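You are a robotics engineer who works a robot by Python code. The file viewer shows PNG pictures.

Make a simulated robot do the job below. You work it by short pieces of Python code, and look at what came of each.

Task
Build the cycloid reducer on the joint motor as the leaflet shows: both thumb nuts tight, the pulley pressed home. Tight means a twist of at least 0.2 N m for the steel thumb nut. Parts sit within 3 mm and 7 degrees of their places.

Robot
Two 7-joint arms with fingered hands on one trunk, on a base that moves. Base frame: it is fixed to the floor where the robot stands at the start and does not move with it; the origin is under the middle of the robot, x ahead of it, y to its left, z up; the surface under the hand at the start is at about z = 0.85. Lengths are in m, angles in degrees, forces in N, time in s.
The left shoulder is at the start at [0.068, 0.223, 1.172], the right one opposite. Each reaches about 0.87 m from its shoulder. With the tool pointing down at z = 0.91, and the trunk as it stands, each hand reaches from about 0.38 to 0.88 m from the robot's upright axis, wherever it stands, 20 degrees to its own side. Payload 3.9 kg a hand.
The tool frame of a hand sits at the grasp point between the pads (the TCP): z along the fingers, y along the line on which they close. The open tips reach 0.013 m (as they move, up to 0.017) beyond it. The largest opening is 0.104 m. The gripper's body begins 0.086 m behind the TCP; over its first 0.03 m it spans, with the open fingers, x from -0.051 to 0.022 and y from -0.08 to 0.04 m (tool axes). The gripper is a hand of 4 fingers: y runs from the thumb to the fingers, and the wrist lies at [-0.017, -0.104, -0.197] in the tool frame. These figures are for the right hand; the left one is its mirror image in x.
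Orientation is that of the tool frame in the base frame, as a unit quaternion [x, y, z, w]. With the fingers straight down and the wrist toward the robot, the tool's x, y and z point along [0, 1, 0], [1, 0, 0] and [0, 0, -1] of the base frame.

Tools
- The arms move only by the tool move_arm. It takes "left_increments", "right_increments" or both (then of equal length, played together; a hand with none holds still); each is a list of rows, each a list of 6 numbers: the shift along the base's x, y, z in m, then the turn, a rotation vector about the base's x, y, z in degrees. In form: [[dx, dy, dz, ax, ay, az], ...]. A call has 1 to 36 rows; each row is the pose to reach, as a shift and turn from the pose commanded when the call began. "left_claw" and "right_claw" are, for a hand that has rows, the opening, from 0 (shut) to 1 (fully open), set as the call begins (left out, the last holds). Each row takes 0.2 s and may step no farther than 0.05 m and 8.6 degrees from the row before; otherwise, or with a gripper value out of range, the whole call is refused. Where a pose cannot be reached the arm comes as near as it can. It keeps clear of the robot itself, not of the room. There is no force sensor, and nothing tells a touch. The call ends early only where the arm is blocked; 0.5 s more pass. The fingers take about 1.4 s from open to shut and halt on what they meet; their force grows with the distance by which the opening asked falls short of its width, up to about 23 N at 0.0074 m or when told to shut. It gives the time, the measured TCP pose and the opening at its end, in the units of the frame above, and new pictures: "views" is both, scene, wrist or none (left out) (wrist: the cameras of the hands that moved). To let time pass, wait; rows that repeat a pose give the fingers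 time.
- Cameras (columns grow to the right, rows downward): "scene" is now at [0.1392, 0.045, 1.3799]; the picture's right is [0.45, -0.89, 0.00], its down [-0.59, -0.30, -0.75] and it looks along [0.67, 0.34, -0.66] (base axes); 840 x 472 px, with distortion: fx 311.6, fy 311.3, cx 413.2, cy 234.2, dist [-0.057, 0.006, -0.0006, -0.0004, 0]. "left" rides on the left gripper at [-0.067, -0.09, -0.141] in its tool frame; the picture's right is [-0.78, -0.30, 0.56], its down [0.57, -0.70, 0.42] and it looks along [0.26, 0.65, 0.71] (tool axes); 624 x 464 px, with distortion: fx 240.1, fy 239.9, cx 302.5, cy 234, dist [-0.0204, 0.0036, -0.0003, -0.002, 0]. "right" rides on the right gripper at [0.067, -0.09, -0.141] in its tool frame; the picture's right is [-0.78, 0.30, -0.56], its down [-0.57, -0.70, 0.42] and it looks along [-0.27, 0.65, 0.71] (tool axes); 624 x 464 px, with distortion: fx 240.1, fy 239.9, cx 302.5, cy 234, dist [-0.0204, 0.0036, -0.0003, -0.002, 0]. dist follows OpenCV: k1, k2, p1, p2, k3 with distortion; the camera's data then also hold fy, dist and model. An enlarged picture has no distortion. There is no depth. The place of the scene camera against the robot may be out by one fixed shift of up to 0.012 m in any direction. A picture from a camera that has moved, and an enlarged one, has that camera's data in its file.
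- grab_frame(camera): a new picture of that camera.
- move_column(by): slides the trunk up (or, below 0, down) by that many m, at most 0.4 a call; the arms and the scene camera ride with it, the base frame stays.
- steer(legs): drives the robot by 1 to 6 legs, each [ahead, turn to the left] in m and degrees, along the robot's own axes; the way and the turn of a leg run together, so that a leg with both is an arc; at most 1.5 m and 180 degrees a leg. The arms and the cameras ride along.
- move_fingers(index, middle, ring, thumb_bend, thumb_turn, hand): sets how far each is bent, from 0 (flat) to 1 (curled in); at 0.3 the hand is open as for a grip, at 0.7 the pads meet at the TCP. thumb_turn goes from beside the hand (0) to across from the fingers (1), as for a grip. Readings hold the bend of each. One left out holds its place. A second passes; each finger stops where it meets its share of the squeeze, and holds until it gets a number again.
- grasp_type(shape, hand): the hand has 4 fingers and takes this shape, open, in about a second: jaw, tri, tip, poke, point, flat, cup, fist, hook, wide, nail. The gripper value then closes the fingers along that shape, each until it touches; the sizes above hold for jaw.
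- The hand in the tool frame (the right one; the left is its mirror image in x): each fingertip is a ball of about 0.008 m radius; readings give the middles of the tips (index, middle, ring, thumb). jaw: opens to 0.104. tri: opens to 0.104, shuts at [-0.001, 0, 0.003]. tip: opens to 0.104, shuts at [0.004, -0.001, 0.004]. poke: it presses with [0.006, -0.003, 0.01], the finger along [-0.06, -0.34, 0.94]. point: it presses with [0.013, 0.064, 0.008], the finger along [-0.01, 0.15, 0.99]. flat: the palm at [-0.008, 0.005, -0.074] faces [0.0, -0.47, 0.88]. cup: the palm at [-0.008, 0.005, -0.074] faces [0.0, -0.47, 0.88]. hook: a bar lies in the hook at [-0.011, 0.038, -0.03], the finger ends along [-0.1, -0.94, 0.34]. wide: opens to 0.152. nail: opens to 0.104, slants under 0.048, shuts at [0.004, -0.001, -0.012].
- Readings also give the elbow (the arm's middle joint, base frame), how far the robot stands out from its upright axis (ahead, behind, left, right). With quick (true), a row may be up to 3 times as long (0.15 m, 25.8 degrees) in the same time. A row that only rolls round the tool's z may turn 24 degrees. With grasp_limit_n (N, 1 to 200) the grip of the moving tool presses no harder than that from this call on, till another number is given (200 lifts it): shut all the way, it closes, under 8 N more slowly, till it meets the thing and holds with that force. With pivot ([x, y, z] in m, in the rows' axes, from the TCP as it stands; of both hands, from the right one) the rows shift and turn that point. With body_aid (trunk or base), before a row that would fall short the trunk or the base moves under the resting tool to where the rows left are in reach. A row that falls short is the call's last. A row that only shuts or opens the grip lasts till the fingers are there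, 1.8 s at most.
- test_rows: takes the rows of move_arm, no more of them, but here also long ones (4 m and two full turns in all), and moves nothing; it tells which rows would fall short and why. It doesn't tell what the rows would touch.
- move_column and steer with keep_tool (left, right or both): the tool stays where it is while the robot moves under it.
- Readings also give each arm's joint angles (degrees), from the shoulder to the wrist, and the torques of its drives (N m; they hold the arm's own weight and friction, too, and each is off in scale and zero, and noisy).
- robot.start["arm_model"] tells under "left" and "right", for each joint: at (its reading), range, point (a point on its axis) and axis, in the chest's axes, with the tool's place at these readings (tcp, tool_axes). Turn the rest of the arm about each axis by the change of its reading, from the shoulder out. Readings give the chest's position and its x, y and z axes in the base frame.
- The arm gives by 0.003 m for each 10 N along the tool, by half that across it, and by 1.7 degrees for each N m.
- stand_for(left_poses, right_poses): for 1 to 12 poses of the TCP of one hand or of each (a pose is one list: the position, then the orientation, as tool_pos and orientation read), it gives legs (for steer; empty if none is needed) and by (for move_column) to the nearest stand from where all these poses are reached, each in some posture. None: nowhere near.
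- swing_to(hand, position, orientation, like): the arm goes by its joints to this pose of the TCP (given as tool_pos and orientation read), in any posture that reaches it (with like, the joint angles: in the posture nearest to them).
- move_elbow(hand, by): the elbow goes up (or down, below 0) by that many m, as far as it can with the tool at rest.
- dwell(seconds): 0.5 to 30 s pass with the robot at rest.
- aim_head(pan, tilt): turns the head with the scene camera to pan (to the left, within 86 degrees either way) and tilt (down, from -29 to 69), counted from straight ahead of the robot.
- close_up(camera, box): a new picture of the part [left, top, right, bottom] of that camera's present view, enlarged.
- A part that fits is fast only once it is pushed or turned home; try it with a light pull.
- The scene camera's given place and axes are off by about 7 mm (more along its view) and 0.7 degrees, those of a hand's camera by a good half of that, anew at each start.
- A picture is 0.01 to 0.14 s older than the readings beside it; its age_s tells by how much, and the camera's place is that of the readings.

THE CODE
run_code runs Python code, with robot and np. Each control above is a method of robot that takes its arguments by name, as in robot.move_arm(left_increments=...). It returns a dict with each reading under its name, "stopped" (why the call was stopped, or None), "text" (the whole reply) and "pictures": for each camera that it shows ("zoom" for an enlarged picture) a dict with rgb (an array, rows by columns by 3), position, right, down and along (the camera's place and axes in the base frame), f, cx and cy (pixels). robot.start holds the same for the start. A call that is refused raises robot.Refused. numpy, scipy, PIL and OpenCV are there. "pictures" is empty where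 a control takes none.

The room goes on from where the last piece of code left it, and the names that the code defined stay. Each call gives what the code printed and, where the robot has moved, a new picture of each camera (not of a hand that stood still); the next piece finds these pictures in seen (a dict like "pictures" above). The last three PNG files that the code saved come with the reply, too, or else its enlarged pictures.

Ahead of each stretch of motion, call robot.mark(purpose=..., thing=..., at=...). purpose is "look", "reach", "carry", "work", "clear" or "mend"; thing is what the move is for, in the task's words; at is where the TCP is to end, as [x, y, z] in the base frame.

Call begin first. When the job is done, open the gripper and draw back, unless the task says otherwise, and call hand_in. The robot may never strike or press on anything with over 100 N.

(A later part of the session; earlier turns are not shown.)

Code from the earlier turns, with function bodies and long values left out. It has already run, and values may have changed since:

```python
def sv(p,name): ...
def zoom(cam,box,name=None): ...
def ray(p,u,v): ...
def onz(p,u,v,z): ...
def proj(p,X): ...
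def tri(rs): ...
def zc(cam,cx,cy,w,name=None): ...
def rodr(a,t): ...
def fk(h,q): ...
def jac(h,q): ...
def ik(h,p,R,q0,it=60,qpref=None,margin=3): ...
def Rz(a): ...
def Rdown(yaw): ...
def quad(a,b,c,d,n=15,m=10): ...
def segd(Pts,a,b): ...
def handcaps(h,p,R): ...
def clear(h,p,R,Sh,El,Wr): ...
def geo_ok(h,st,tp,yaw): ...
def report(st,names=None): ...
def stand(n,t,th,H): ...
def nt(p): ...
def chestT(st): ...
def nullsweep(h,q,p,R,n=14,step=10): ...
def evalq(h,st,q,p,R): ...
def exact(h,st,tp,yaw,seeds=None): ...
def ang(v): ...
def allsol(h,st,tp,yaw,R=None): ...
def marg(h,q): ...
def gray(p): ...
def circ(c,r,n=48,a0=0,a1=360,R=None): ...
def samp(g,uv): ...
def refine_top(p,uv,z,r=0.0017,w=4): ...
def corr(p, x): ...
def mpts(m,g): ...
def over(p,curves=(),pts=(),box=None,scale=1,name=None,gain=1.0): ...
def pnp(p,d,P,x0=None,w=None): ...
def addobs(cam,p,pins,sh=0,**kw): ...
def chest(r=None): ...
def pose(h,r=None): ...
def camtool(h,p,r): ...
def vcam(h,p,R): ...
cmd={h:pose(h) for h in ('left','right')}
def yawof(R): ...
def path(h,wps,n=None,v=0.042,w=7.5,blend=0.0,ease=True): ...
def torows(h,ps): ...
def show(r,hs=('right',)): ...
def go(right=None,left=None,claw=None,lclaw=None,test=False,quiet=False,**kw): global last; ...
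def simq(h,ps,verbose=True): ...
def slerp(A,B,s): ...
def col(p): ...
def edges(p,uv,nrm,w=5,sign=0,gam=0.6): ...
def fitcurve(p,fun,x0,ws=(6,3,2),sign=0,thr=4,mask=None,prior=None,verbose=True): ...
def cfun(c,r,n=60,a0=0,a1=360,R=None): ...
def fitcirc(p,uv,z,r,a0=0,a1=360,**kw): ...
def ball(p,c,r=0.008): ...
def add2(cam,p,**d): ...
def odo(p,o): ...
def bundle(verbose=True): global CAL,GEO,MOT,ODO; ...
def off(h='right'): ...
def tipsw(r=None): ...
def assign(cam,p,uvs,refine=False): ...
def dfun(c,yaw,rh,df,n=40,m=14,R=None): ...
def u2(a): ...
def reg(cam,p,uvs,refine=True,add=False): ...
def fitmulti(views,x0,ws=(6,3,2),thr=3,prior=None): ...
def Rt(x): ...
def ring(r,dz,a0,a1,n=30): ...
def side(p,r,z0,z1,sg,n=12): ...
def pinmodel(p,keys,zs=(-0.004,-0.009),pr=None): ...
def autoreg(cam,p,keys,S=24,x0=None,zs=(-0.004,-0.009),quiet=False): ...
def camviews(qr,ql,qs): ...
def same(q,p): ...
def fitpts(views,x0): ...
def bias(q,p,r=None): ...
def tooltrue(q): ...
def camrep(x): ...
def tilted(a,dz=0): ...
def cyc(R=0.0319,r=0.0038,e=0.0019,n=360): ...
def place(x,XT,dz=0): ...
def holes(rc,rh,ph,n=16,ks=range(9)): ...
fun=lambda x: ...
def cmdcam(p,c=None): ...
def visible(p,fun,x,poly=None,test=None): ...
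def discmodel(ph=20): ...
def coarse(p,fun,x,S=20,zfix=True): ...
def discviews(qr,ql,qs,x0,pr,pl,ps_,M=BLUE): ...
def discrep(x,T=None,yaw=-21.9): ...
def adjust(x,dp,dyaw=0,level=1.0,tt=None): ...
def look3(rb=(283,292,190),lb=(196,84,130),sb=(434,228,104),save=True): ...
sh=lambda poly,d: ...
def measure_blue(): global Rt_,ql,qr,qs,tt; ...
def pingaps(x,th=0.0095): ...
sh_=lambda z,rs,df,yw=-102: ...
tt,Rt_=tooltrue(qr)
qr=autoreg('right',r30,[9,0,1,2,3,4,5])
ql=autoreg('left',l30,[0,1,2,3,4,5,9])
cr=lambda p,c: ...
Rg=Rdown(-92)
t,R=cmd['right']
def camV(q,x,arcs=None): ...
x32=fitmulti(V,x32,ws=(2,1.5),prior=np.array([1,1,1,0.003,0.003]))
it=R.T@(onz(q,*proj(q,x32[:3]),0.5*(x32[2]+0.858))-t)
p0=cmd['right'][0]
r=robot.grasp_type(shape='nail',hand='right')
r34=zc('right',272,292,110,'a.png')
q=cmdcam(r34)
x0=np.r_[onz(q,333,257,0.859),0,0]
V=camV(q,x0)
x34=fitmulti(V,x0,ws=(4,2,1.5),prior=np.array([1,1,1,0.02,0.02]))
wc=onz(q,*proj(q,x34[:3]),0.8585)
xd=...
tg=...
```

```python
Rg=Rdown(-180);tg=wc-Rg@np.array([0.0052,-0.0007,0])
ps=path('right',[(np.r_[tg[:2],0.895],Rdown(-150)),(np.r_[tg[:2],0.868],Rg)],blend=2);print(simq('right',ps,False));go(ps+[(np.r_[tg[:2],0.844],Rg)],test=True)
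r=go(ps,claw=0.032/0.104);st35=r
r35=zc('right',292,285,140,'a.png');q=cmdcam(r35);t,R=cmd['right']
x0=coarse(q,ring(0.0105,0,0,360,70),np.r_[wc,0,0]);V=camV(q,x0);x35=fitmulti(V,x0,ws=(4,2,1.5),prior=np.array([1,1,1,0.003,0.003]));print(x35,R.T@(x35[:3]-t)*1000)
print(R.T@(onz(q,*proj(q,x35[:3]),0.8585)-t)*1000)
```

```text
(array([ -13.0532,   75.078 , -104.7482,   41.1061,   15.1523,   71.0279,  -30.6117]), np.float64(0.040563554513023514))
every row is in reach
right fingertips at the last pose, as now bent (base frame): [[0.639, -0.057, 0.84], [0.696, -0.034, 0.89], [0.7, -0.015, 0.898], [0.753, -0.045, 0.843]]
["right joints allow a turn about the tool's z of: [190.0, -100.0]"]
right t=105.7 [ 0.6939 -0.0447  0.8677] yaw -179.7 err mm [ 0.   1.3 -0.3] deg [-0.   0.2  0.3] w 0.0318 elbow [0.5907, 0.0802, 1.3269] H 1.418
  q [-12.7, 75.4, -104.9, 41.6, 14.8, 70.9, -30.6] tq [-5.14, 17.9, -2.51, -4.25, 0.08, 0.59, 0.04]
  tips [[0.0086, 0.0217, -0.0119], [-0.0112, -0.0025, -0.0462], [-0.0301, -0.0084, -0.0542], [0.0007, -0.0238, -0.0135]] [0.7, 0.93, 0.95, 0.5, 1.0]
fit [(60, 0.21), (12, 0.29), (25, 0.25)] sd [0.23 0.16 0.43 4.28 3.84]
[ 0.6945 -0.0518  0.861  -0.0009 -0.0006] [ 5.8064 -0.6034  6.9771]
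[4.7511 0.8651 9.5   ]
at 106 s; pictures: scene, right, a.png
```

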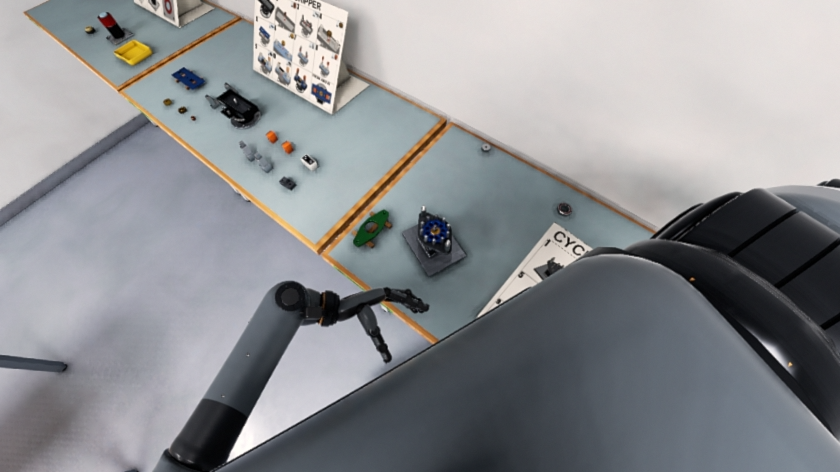

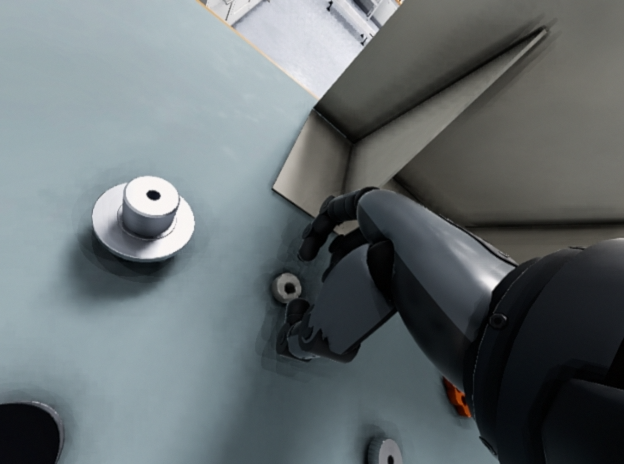

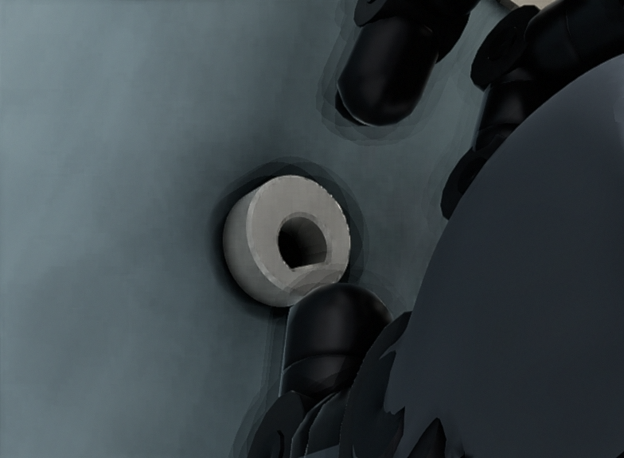

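```python
tg=t+R@np.array([0.0002,0.0008,0]);tg[2]=0.846
r=go([(np.r_[tg[:2],z],Rg) for z in (0.861,0.853,0.8485,0.846)]);st36=r
r36=zc('right',300,275,140);over(r36,name='a.png',gain=1.6);hub36=zc('right',146,208,130,'b.png');c36=cmd['right']
```

```text
["right joints allow a turn about the tool's z of: [10.0, -100.0]"]
right t=106.8 [ 0.6914 -0.0457  0.8446] yaw 179.8 err mm [-1.7  0.5 -1.4] deg [ 0.1  0.2 -0.2] w 0.032 elbow [0.5752, 0.075, 1.2911] H 1.418
  q [-13.7, 67.7, -106.0, 30.6, 17.1, 74.5, -29.3] tq [-5.15, 17.67, -1.93, -4.42, 0.11, 0.6, 0.07]
  tips [[0.0086, 0.0217, -0.0119], [-0.0112, -0.0025, -0.0462], [-0.0301, -0.0084, -0.0542], [0.0007, -0.0238, -0.0135]] [0.7, 0.93, 0.95, 0.5, 1.0]
at 107 s; pictures: scene, right, a.png, b.png
```

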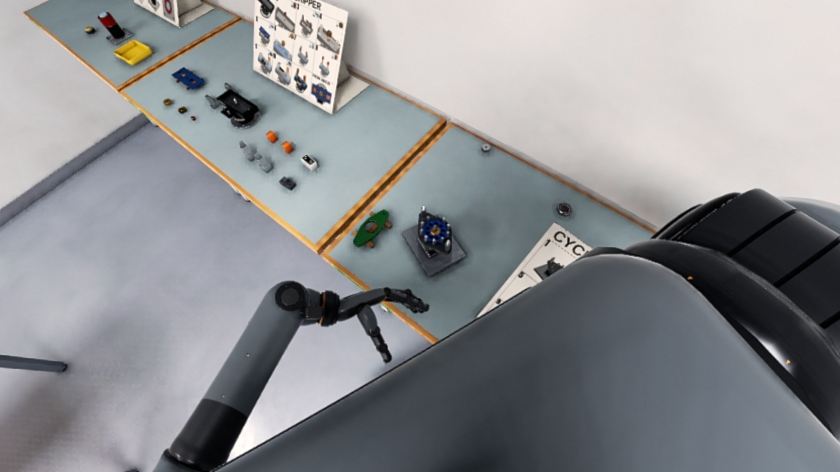

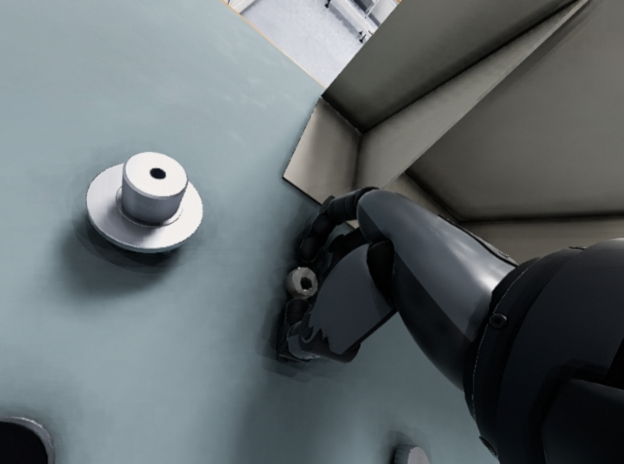

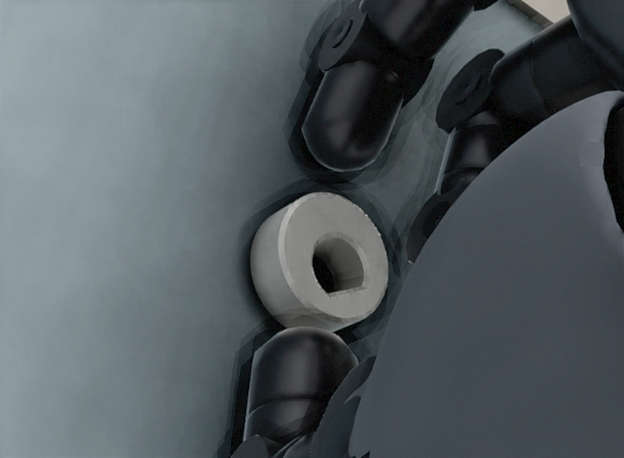

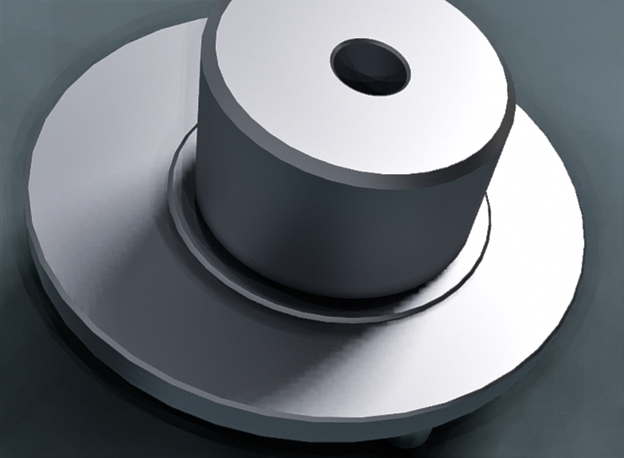

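```python
hub36=zc('right',146,204,150)
tg=cmd['right'][0]+[0.0005,0,-0.0015]
r=go([(tg,Rg)])
r=go([cmd['right']],claw=0,grasp_limit_n=5)
r=go([(tg+[0,0,dz],Rg) for dz in (0.004,0.011,0.018)]);st37=r
r37=zc('right',300,275,140);over(r37,name='a.png',gain=1.6)
```

```text
["right joints allow a turn about the tool's z of: [10.0, -100.0]"]
right t=107.2 [ 0.6919 -0.0456  0.8443] yaw 179.8 err mm [-1.7  0.6 -0.2] deg [-0.1  0.2 -0.2] w 0.0319 elbow [0.574, 0.0756, 1.2894] H 1.418
  q [-13.7, 67.3, -106.1, 29.8, 17.2, 74.8, -29.1] tq [-4.22, 16.65, -2.07, -4.67, 0.44, 0.55, 0.08]
  tips [[0.0086, 0.0217, -0.0119], [-0.0112, -0.0025, -0.0462], [-0.0301, -0.0084, -0.0542], [0.001, -0.0241, -0.0133]] [0.7, 0.93, 0.95, 0.5, 1.0]
["right joints allow a turn about the tool's z of: [10.0, -100.0]"]
right t=107.9 [ 0.6928 -0.0451  0.8449] yaw 179.8 err mm [-0.8  1.1  0.4] deg [-0.   0.2 -0.2] w 0.0222 elbow [0.5746, 0.0714, 1.2897] H 1.418
  q [-13.7, 67.5, -106.1, 30.0, 17.2, 74.7, -29.1] tq [-3.8, 16.03, -1.54, -4.2, 0.15, 0.35, 0.0]
  tips [[0.0087, 0.0159, -0.0117], [-0.0112, -0.0025, -0.0462], [-0.0301, -0.0084, -0.0542], [0.0013, -0.0208, -0.0131]] [0.73, 0.93, 0.95, 0.5, 1.0]
["right joints allow a turn about the tool's z of: [190.0, -100.0]"]
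right t=109.0 [ 0.6927 -0.0448  0.8614] yaw 179.8 err mm [-0.9  1.4 -1.1] deg [-0.   0.2 -0.2] w 0.0177 elbow [0.5897, 0.0775, 1.3191] H 1.418
  q [-13.3, 73.8, -104.3, 39.5, 15.0, 71.5, -30.1] tq [-5.04, 17.21, -2.43, -4.66, 0.14, 0.68, 0.08]
  tips [[0.0077, 0.0135, -0.0126], [-0.0119, -0.0029, -0.0549], [-0.0294, -0.0072, -0.0618], [0.0005, -0.0188, -0.0137]] [0.73, 0.99, 1.0, 0.5, 1.0]
at 109 s; pictures: scene, right, a.png
```

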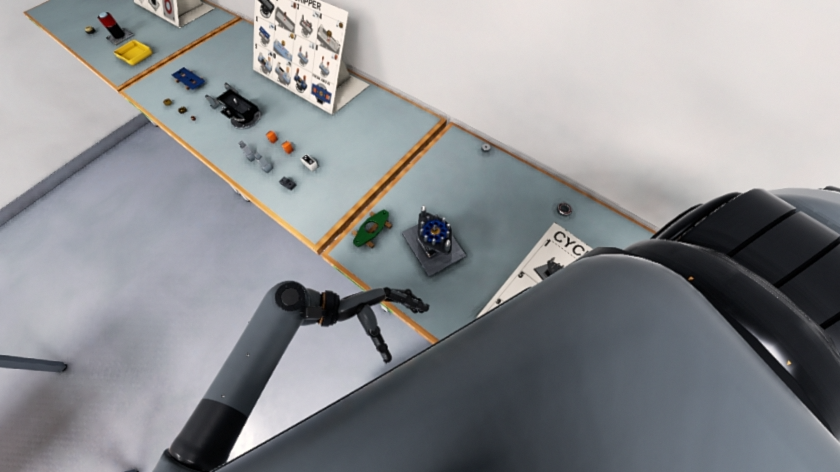

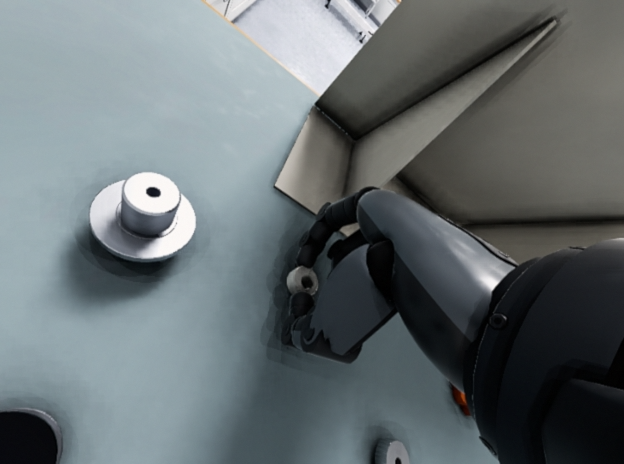

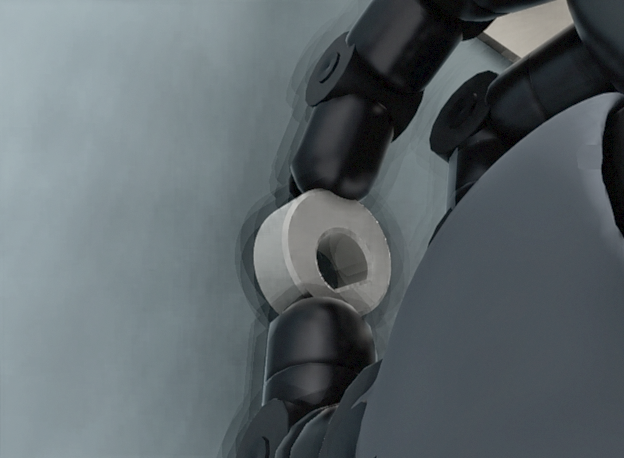

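```python
q=cmdcam(r37);t,R=cmd['right'];x0=np.r_[onz(q,340,252,t[2]+0.0135),0,0];az=ang(q['position']-x0[:3]);print(az)
V=[(q,ring(0.011,-0.0008,az-65,az+20,30)),(q,ring(0.0102,0,az+120,az+200,25)),(q,ring(0.011,-0.0092,az-60,az+20,25)),(q,ring(0.0102,0,az-65,az+20,25))]
x37=fitmulti(V,x0,ws=(4,2,1.5),prior=np.array([1,1,0.0005,1,1]));print(R.T@(x37[:3]-t)*1000,np.degrees(x37[3:]))
xd=fitmulti([(q,lambda y:dfun([y[0],y[1],x37[2]-0.0004],y[2]*1000,0.0055,0.0039,R=Rt(x37)))],np.r_[(x37[:3]+0.002*u2(40))[:2],0.040],ws=(3,2,1.2));print((xd[:2]-x37[:2])*1000,xd[2:]*1000)
over(q,[v[1](x37)[0] for v in V]+[(dfun([xd[0],xd[1],x37[2]-0.0004],xd[2]*1000,0.0055,0.0039,R=Rt(x37))[0],1)],box=[230,160,420,350],scale=4.5,name='a.png',gain=1.3)
fl=xd[2]*1000;ct_w=R.T@(x37[:3]-t);yw=-180+(-102-fl)+360;print(yw)
Rp=Rdown(yw);WT=MOT[:3]+0.002*u2(78)
hov=WT+[0,0,0.0095+0.005+0.010]-Rp@ct_w-np.array([-0.001,0.001,0]);p0=t
ps=path('right',[(p0+[0.005,0,0.07],Rdown(-172)),((0.72,0.03,1.01),Rdown(-135)),((0.72,0.30,1.03),Rdown(-70)),((0.58,0.47,1.02),Rdown(0)),(hov+[0.02,0,0.03],Rdown(yw-5)),(hov,Rp)],v=0.04,w=7.8,blend=2.5)
print(len(ps));simq('right',ps[1::2]);t_=go(ps[:36],test=True)
```

```text
-36.68164438269343
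fit [(30, 0.27), (25, 0.16), (25, 0.12), (25, 0.35)] sd [0.24 0.17 0.37 7.1  8.92]
[  4.7738  -2.022  -15.2654] [-0.045  -1.4081]
fit [(51, 0.16)] sd [0.05 0.05 1.28]
[0.9766 1.2616] [45.6969]
32.303131718454665
34
[ 0.694 -0.046  0.867] -179 True [ -13   76 -104   42   14   71  -31] c 0.043 [0.59 0.08 1.32]
[ 0.698 -0.044  0.913] -173 True [ -11   88 -103   57    8   66  -35] c 0.051 [0.61 0.09 1.38]
[ 0.706 -0.021  0.958] -160 True [  -5  100 -103   70   -6   60  -37] c 0.067 [0.62 0.11 1.44]
[0.715 0.011 0.99 ] -144 True [   2  109 -101   78  -24   57  -35] c 0.083 [0.62 0.12 1.48]
[0.72  0.056 1.011] -129 True [  7 114 -96  85 -42  56 -31] c 0.091 [0.61 0.13 1.51]
[0.72  0.118 1.017] -114 True [ 12 115 -88  90 -60  60 -24] c 0.085 [0.61 0.13 1.51]
[0.72  0.182 1.021] -98 True [ 17 113 -80  94 -75  66 -21] c 0.088 [0.61 0.14 1.51]
[0.72  0.245 1.026] -83 True [ 21 109 -73  95 -88  72 -23] c 0.097 [0.62 0.15 1.49]
[0.713 0.303 1.029] -68 True [ 25 105 -69  98 -98  77 -26] c 0.105 [0.62 0.16 1.48]
[0.685 0.342 1.028] -53 True [  28  102  -67  104 -108   80  -29] c 0.081 [0.63 0.17 1.46]
[0.655 0.379 1.025] -37 True [  30   98  -66  109 -117   82  -33] c 0.067 [0.63 0.18 1.45]
[0.624 0.417 1.023] -22 True [  33   94  -65  113 -126   83  -39] c 0.069 [0.63 0.2  1.44]
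[0.593 0.453 1.021] -7 True [  35   90  -66  116 -133   83  -47] c 0.084 [0.63 0.21 1.42]
[0.544 0.479 1.009] 9 True [  37   84  -67  120 -141   83  -53] c 0.098 [0.63 0.23 1.4 ]
[0.481 0.495 0.987] 23 True [  38   76  -71  122 -151   84  -58] c 0.107 [0.62 0.25 1.37]
[0.447 0.5   0.96 ] 32 True [  37   70  -74  120 -157   82  -60] c 0.092 [0.61 0.27 1.34]
[0.445 0.5   0.956] 32 True [  37   70  -74  120 -158   82  -61] c 0.090 [0.61 0.27 1.34]
every row is in reach
right fingertips at the last pose, as now bent (base frame): [[0.451, 0.515, 0.967], [0.447, 0.49, 1.009], [0.454, 0.472, 1.017], [0.428, 0.491, 0.969]]
at 109 s; pictures: scene, a.png
```

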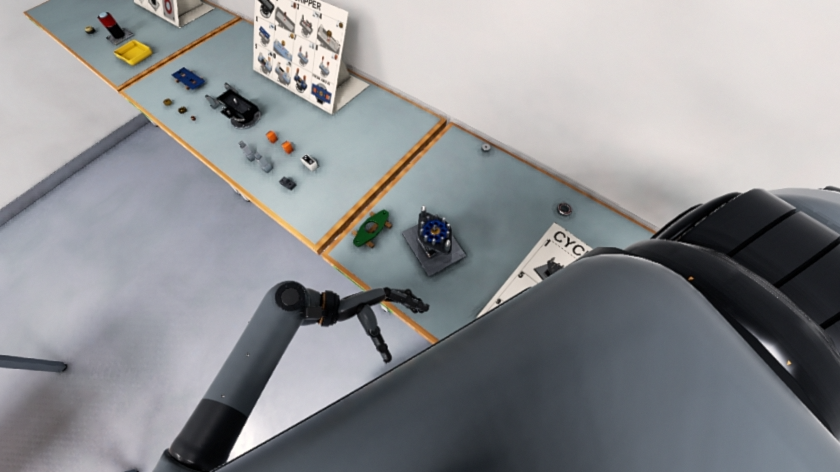

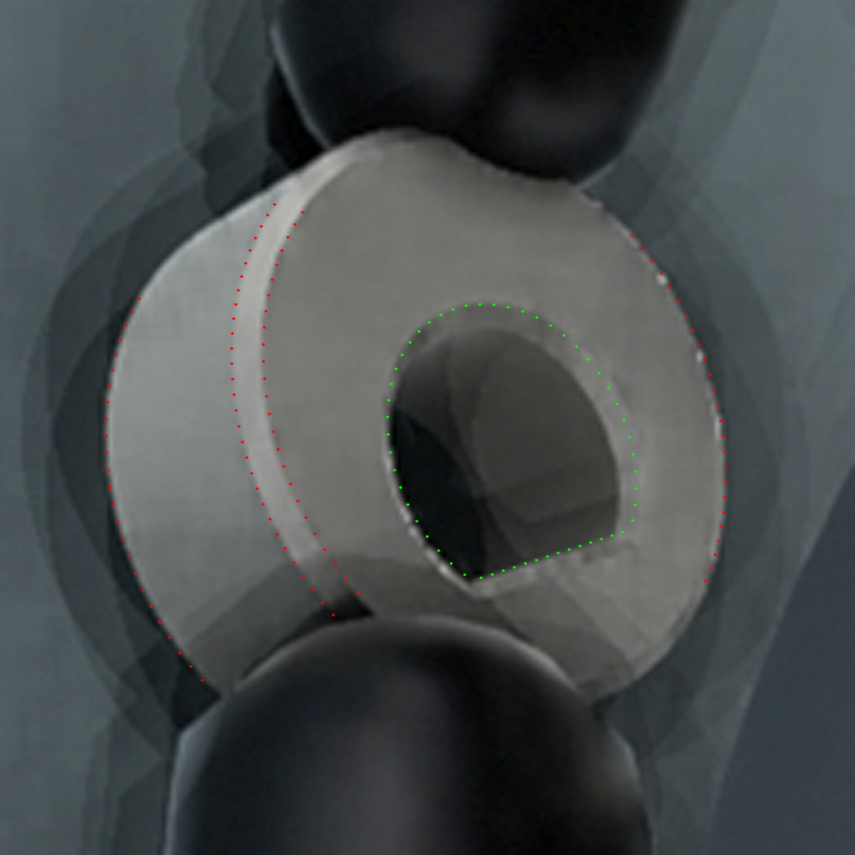

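```python
ps=path('right',[(p0+[0.005,0,0.07],Rdown(-172)),((0.72,0.03,1.01),Rdown(-135)),((0.72,0.30,1.03),Rdown(-70)),((0.58,0.47,1.02),Rdown(0)),(hov+[0.005,0,0.035],Rdown(yw-2)),(hov+[0,0,0.001],Rp)],v=0.041,w=8,blend=2.2)
print(len(ps),[p.round(3) for p,_ in ps[-6:]])
robot.mark(purpose='carry',thing='white cam',at=[hov[0],hov[1],0.942])
r=go(ps);st38=r
r38,l38,s38=look3(rb=(290,282,170),lb=(196,84,130))
```

```text
33 [array([0.513, 0.485, 1.005]), array([0.48 , 0.493, 0.997]), array([0.456, 0.498, 0.98 ]), array([0.446, 0.5  , 0.964]), array([0.445, 0.5  , 0.957]), array([0.445, 0.5  , 0.957])]
["right joints allow a turn about the tool's z of: [320.0, -20.0]"]
right t=115.9 [0.4442 0.5019 0.9564] yaw 32.1 err mm [-0.5  2.  -0.4] deg [ 0.1 -0.3 -0.2] w 0.017 elbow [0.6077, 0.2766, 1.3437] H 1.4218
  q [38.5, 69.0, -76.3, 119.3, -158.2, 82.0, -59.3] tq [8.37, 6.57, 5.45, 1.97, -0.01, 0.33, 0.09]
  tips [[0.0077, 0.0135, -0.0126], [-0.0117, -0.0036, -0.0526], [-0.0301, -0.0054, -0.0607], [0.0012, -0.0193, -0.0135]] [0.73, 0.97, 0.99, 0.5, 1.0]
at 116 s; pictures: scene, right, a.png, b.png, c.png
```

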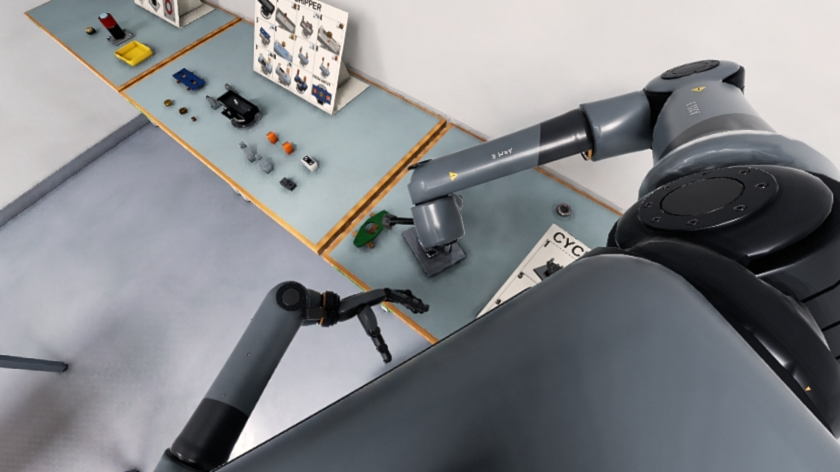

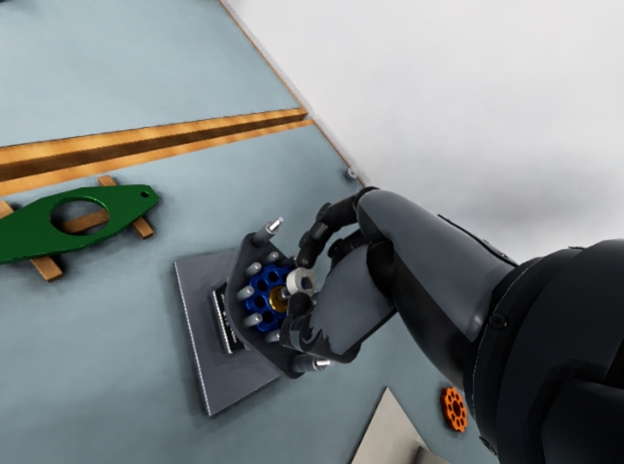

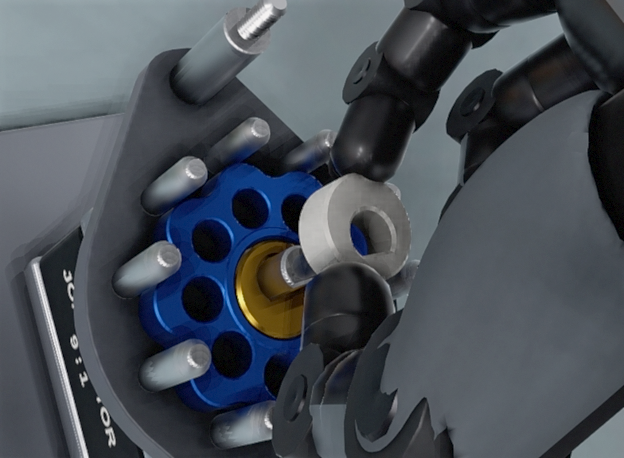

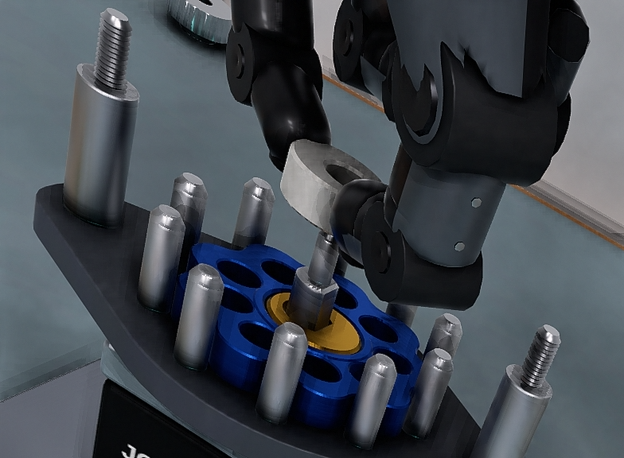

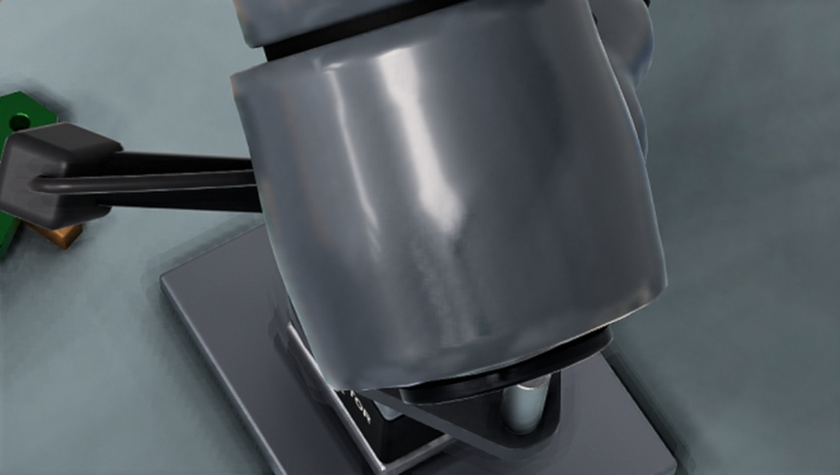

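```python
def wviews(qr,ql):
    return [(qr,ring(0.011,-0.0008,112,190,30)),(qr,ring(0.0102,0,-62,15,25)),(qr,ring(0.011,-0.0092,115,190,25)),(ql,ring(0.0102,0,-40,70,30)),(ql,ring(0.011,-0.0008,100,175,20)),(ql,ring(0.011,-0.0092,105,170,20)),(ql,side(ql,0.011,-0.002,-0.008,-1))]
def measure_w(a,b,keys=[0,1,2,3],show_=True):
    global qr,ql,tt,Rt_
    qr=autoreg('right',a,keys);ql=autoreg('left',b,[0,1,2,3,4,5,9])
    tt,Rt_=tooltrue(qr);x0=np.r_[tt+Rt_@ct_w,0,0];V=wviews(qr,ql);x=fitmulti(V,x0,ws=(5,3,2,1.5),thr=2)
    xd=fitmulti([(qr,lambda y:dfun([y[0],y[1],x[2]-0.0004],y[2]*1000,0.0055,0.0039,R=Rt(x)))],np.r_[(x[:3]+0.002*u2(-102))[:2],-0.102],ws=(3,2,1.2))
    print('centre-target',((x[:3]-WT)*1000).round(2),'tilt',np.degrees(x[3:]).round(1),'flat %.1f'%(xd[2]*1000),'hole',((xd[:2]-MOT[:2])*1000).round(2),'tool',(Rt_.T@(x[:3]-tt)*1000).round(1))
    u=proj(qr,x[:3]);over(qr,[v[1](x)[0] for v in V if v[0] is qr]+[(dfun([xd[0],xd[1],x[2]-0.0004],xd[2]*1000,0.0055,0.0039,R=Rt(x))[0],1)],box=[u[0]-100,u[1]-90,u[0]+90,u[1]+100],scale=4,name='a.png',gain=1.3)
    u=proj(ql,x[:3]);over(ql,[v[1](x)[0] for v in V if v[0] is ql],box=[u[0]-100,u[1]-70,u[0]+160,u[1]+170],scale=3.4,name='b.png',gain=1.5)
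    return x,xd
x38,xd38=measure_w(r38,l38)
```

```text
right shift [-2.  2.] dx [-0.2 -0.3 -0.   0.3  3.1  1.3] n 120 med 0.34
left shift [-1. -4.] dx [-0.   0.6  0.1 -1.5 -0.8  1.9] n 209 med 0.19
fit [(30, 1.23), (25, 0.49), (25, 0.64), (30, 0.44), (20, 0.3), (14, 0.83), (12, 0.46)] sd [ 0.13  0.08  0.13 12.19  7.6 ]
fit [(51, 0.31)] sd [0.07 0.06 2.17]
centre-target [ 0.92 -0.94 22.76] tilt [5.8 1.6] flat -128.5 hole [ 0.34 -0.62] tool [  3.3  -1.8 -12.9]
at 116 s; pictures: a.png, b.png
```

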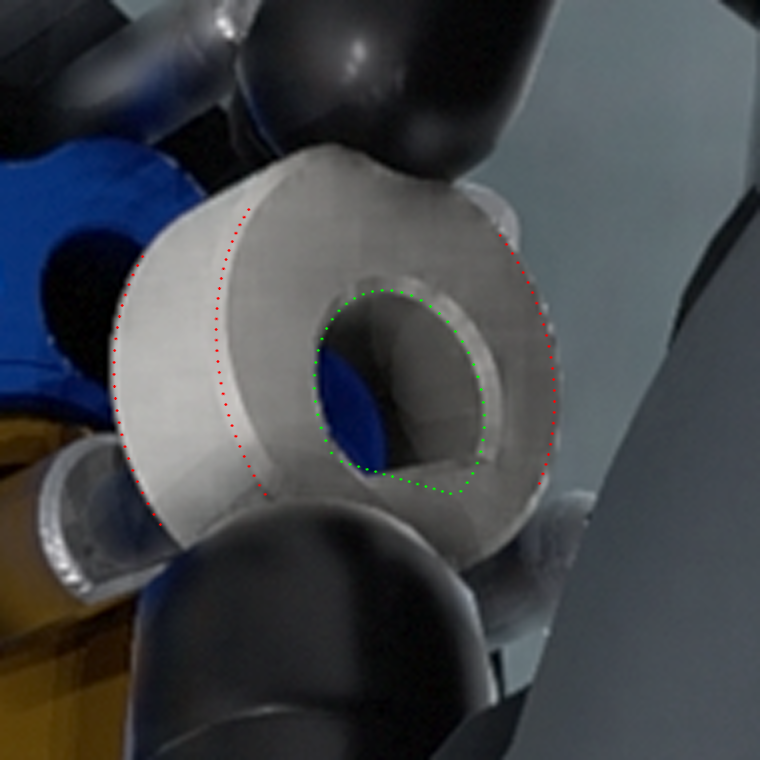

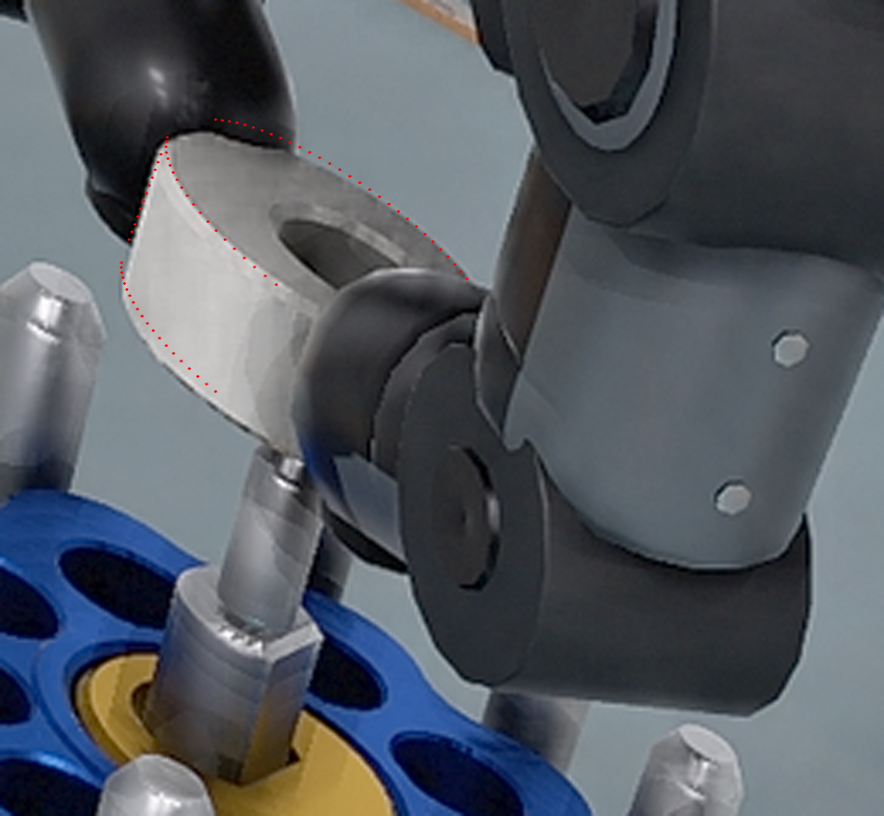

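```python
def dring(rh,df,dz,sel=slice(None)):
    return lambda x:tuple(a[sel] for a in dfun(x[:3]+Rt(x)@(0.002*u2(np.degrees(x[5]))+[0,0,dz]),np.degrees(x[5]),rh,df,R=Rt(x)))
def wviews(a,b):
    return [(a,ring(0.0102,0,112,190,30)),(a,ring(0.0102,0,-62,0,25)),(a,ring(0.011,-0.0092,115,190,25)),(a,dring(0.0052,0.0037,-0.0008,slice(0,16))),(a,dring(0.0059,0.0045,0,slice(24,38))),(a,dring(0.0052,0.0037,-0.0008,slice(41,54))),
            (b,ring(0.0102,0,-40,20,20)),(b,ring(0.0102,0,90,175,25)),(b,ring(0.011,-0.0092,105,175,20)),(b,side(b,0.011,-0.002,-0.008,-1))]
def measure_w(a,b,keys=[0,1,2,3],x0=None):
    global qr,ql,tt,Rt_
    qr=autoreg('right',a,keys);ql=autoreg('left',b,[0,1,2,3,4,5,9])
    tt,Rt_=tooltrue(qr)
    if x0 is None:x0=np.r_[tt+Rt_@ct_w,0,0,np.radians(-102)]
    u=proj(corr(dict(qr,f=240.1,cx=302.5,cy=234),np.zeros(6)),x0[:3]);A=same(qr,zc('right',u[0],u[1],70))
    u=proj(corr(dict(ql,f=240.1,cx=302.5,cy=234),np.zeros(6)),x0[:3]);B=same(ql,zc('left',u[0],u[1]+8,70))
    V=wviews(A,B);x=fitmulti(V,x0,ws=(9,6,4,2.5),thr=2,prior=np.array([1,1,1,0.02,0.02,0.05]))
    hb=x[:3]+Rt(x)@(0.002*u2(np.degrees(x[5]))+[0,0,-0.01])
    print('bottom hole - axis',((hb-MOT[:3])*1000).round(2),'tilt',np.degrees(x[3:5]).round(1),'flat %.1f'%np.degrees(x[5]),'tool',(Rt_.T@(x[:3]-tt)*1000).round(1))
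    over(A,[v[1](x)[0] for v in V if v[0] is A],scale=1.5,name='a.png',gain=1.3)
    over(B,[v[1](x)[0] for v in V if v[0] is B],scale=1.5,name='b.png',gain=1.5)
    return x,hb
ct_w=np.array([0.0036,-0.0015,-0.0128])
x38,hb=measure_w(r38,l38)
```

```text
right shift [-2.  2.] dx [-0.2 -0.3 -0.   0.3  3.1  1.3] n 120 med 0.34
left shift [-1. -4.] dx [-0.   0.6  0.1 -1.5 -0.8  1.9] n 209 med 0.19
fit [(30, 0.11), (25, 0.92), (25, 0.34), (16, 0.16), (14, 1.77), (13, 0.99), (20, 0.18), (25, 0.1), (20, 0.17), (12, 0.29)] sd [ 0.04  0.02  0.04  3.78  2.38 18.88]
bottom hole - axis [ 1.48 -0.3  12.03] tilt [ 1. -0.] flat -103.6 tool [  3.4  -1.  -12.2]
at 116 s; pictures: a.png, b.png
```

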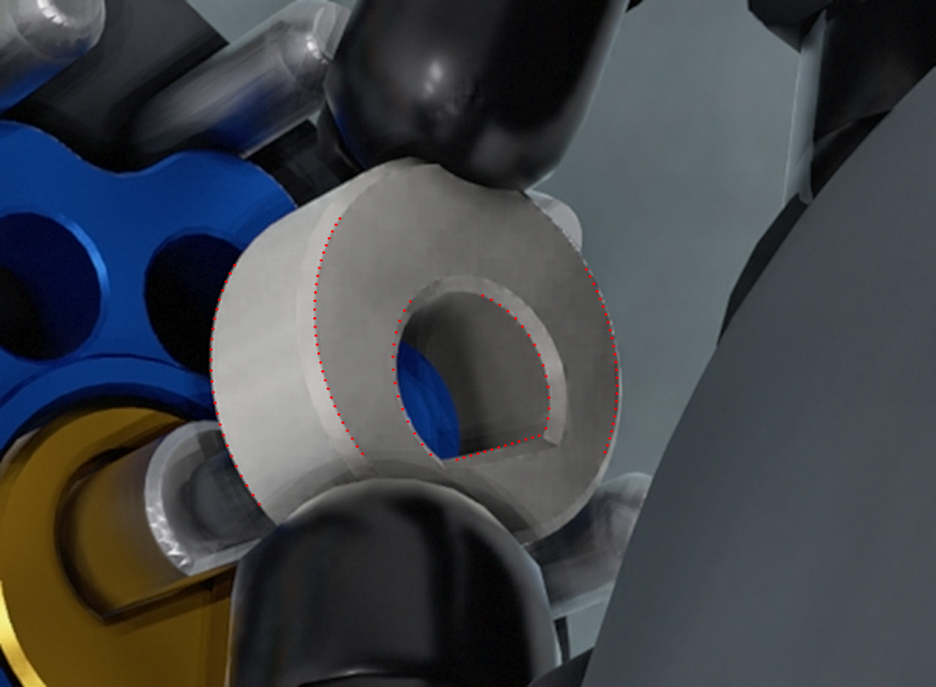

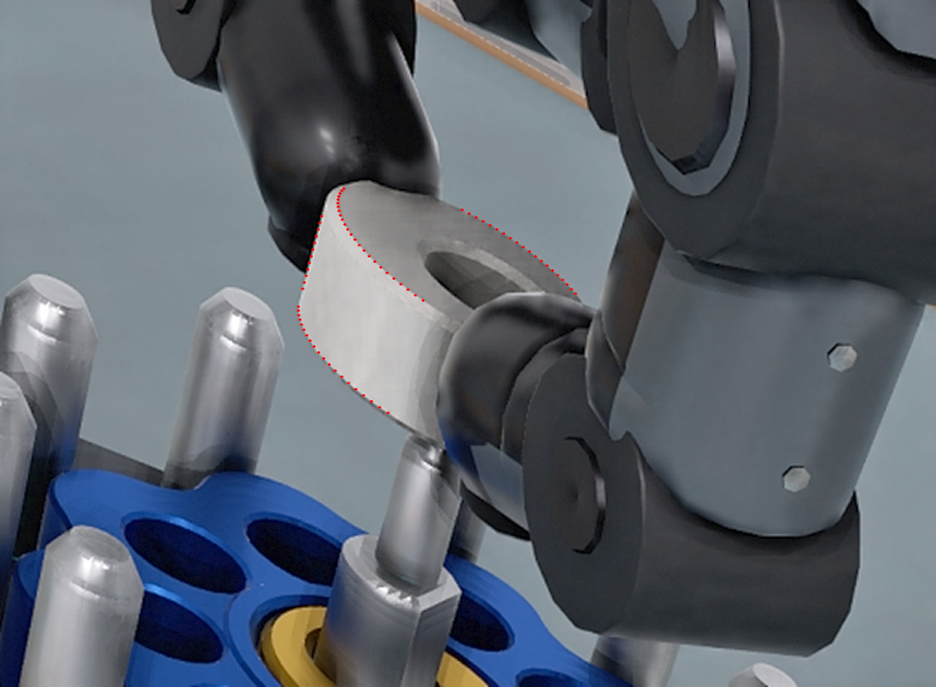

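```python
pn,Rp=adjust(x38,[-0.0014,0.0003,-0.0122],1.0,0.7,tt)
r=go([(pn+[0,0,0.011],Rp),(pn+[0,0,0.007],Rp),(pn+[0,0,0.003],Rp),(pn,Rp)]);st39=r
r39,l39,s39=look3(rb=(290,282,170),lb=(196,84,130),save=False)
ct_w=np.array([0.0034,-0.001,-0.0122]);x39,hb=measure_w(r39,l39)
```

```text
["right joints allow a turn about the tool's z of: [320.0, -20.0]"]
right t=117.0 [0.443  0.502  0.9445] yaw 33.3 err mm [-0.3  1.8 -0.1] deg [-0.2 -0.1 -0. ] w 0.017 elbow [0.6027, 0.2787, 1.3345] H 1.4218
  q [38.2, 67.7, -77.1, 117.3, -158.7, 80.5, -60.6] tq [8.58, 7.81, 5.73, 2.54, -0.01, 0.34, 0.13]
  tips [[0.0077, 0.0135, -0.0126], [-0.0117, -0.0036, -0.0526], [-0.0301, -0.0054, -0.0607], [0.0012, -0.0193, -0.0135]] [0.73, 0.97, 0.99, 0.5, 1.0]
right shift [0. 0.] dx [-0.2  0.3  0.6  0.4  0.8  0.9] n 120 med 0.38
left shift [ 0. -4.] dx [-0.2  1.1  0.1  0.9  0.8  0.6] n 196 med 0.3
fit [(30, 0.12), (25, 1.72), (25, 0.44), (16, 0.08), (14, 1.33), (13, 0.41), (20, 0.12), (25, 0.1), (20, 0.46), (12, 0.05)] sd [ 0.05  0.02  0.04  3.88  2.74 16.2 ]
bottom hole - axis [-0.28 -0.39 -0.26] tilt [-0.   0.1] flat -104.7 tool [  3.5  -1.2 -12.6]
at 117 s; pictures: scene, right, a.png, b.png
```

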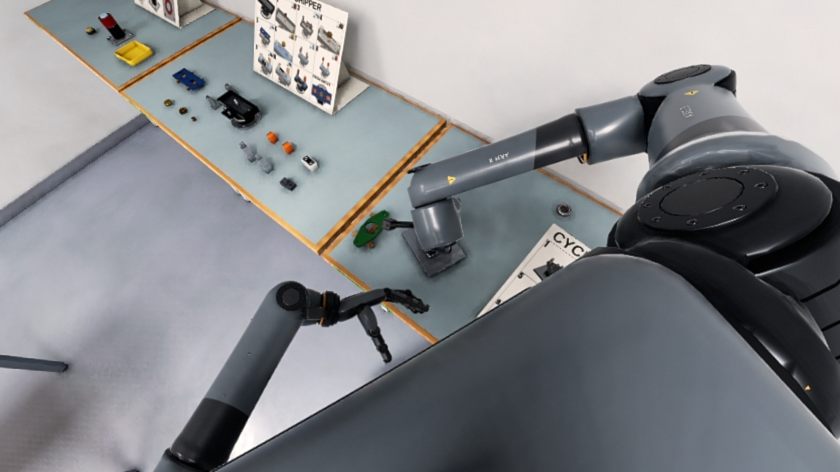

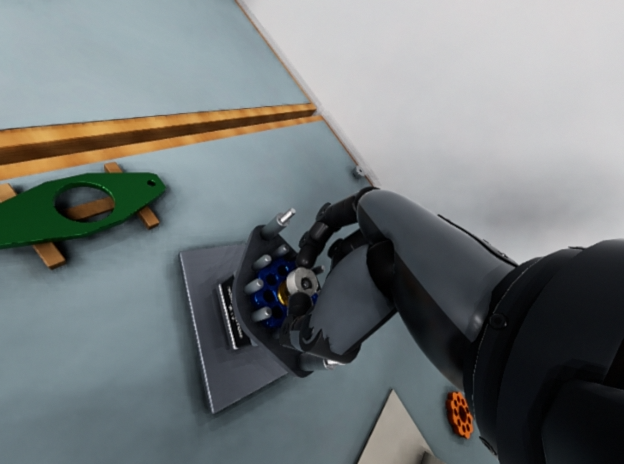

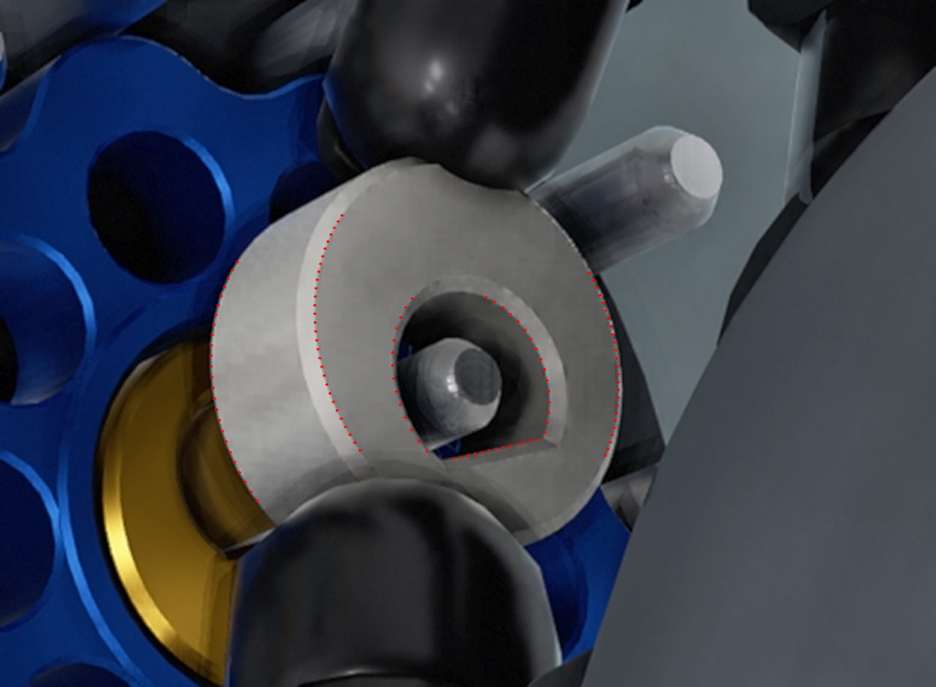

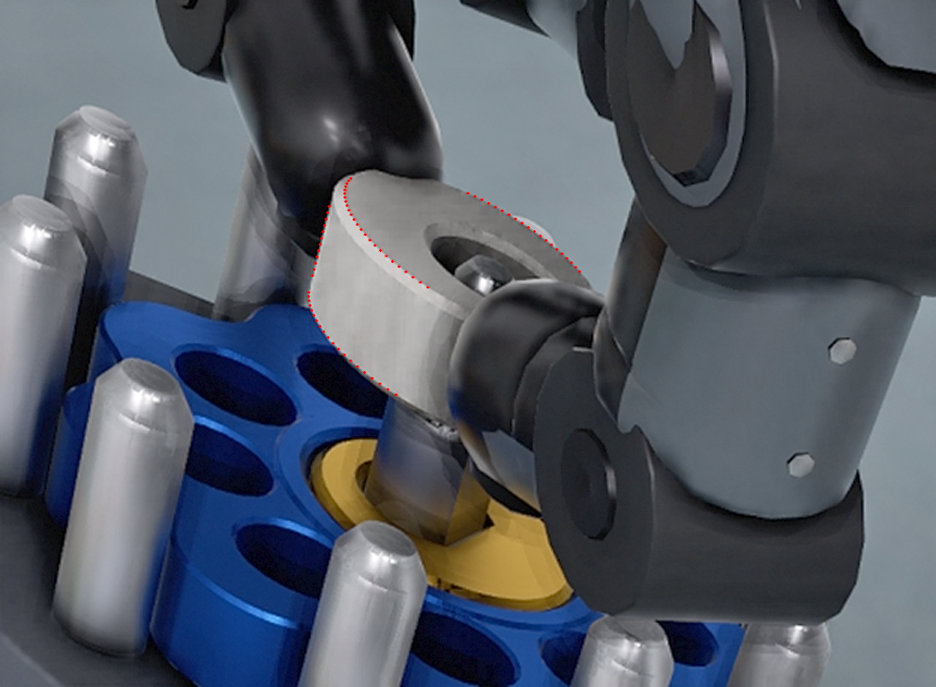

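```python
pn,Rp=adjust(x39,[0.0003,0.0004,-0.004],2.0,0,tt)
r=go([(pn+[0,0,0.003],Rp),(pn+[0,0,0.0015],Rp),(pn,Rp)]);st40=r
r40,l40,s40=look3(rb=(290,282,170),lb=(196,84,130),save=False)
x40,hb=measure_w(r40,l40)
```

```text
["right joints allow a turn about the tool's z of: [320.0, -20.0]"]
right t=118.1 [0.444  0.5018 0.94  ] yaw 35.2 err mm [ 0.3  1.1 -0.6] deg [ 0.1 -0.2 -0.1] w 0.0173 elbow [0.6056, 0.2794, 1.3372] H 1.4217
  q [38.1, 68.0, -77.7, 117.2, -160.0, 79.0, -61.3] tq [7.82, 7.58, 4.22, 1.74, 0.19, 0.39, 0.07]
  tips [[0.0077, 0.0135, -0.0126], [-0.0117, -0.0036, -0.0526], [-0.0301, -0.0054, -0.0607], [0.0012, -0.0193, -0.0135]] [0.73, 0.97, 0.99, 0.5, 1.0]
right shift [-8.  1.] dx [ 1.2 -0.2  0.  -0.   1.8  0.5] n 120 med 0.36
left shift [-6.  5.] dx [ 0.8 -0.9  0.3  2.8  3.3 -2. ] n 180 med 0.42
fit [(30, 0.16), (25, 0.52), (25, 0.12), (16, 0.42), (14, 1.12), (11, 0.6), (20, 1.7), (20, 1.88), (20, 1.56), (12, 0.14)] sd [ 0.08  0.02  0.1   5.25  3.5  16.93]
bottom hole - axis [-0.78 -0.7  -2.37] tilt [0.5 0.3] flat -105.3 tool [  3.9  -2.1 -13.9]
at 118 s; pictures: scene, right, a.png, b.png
```

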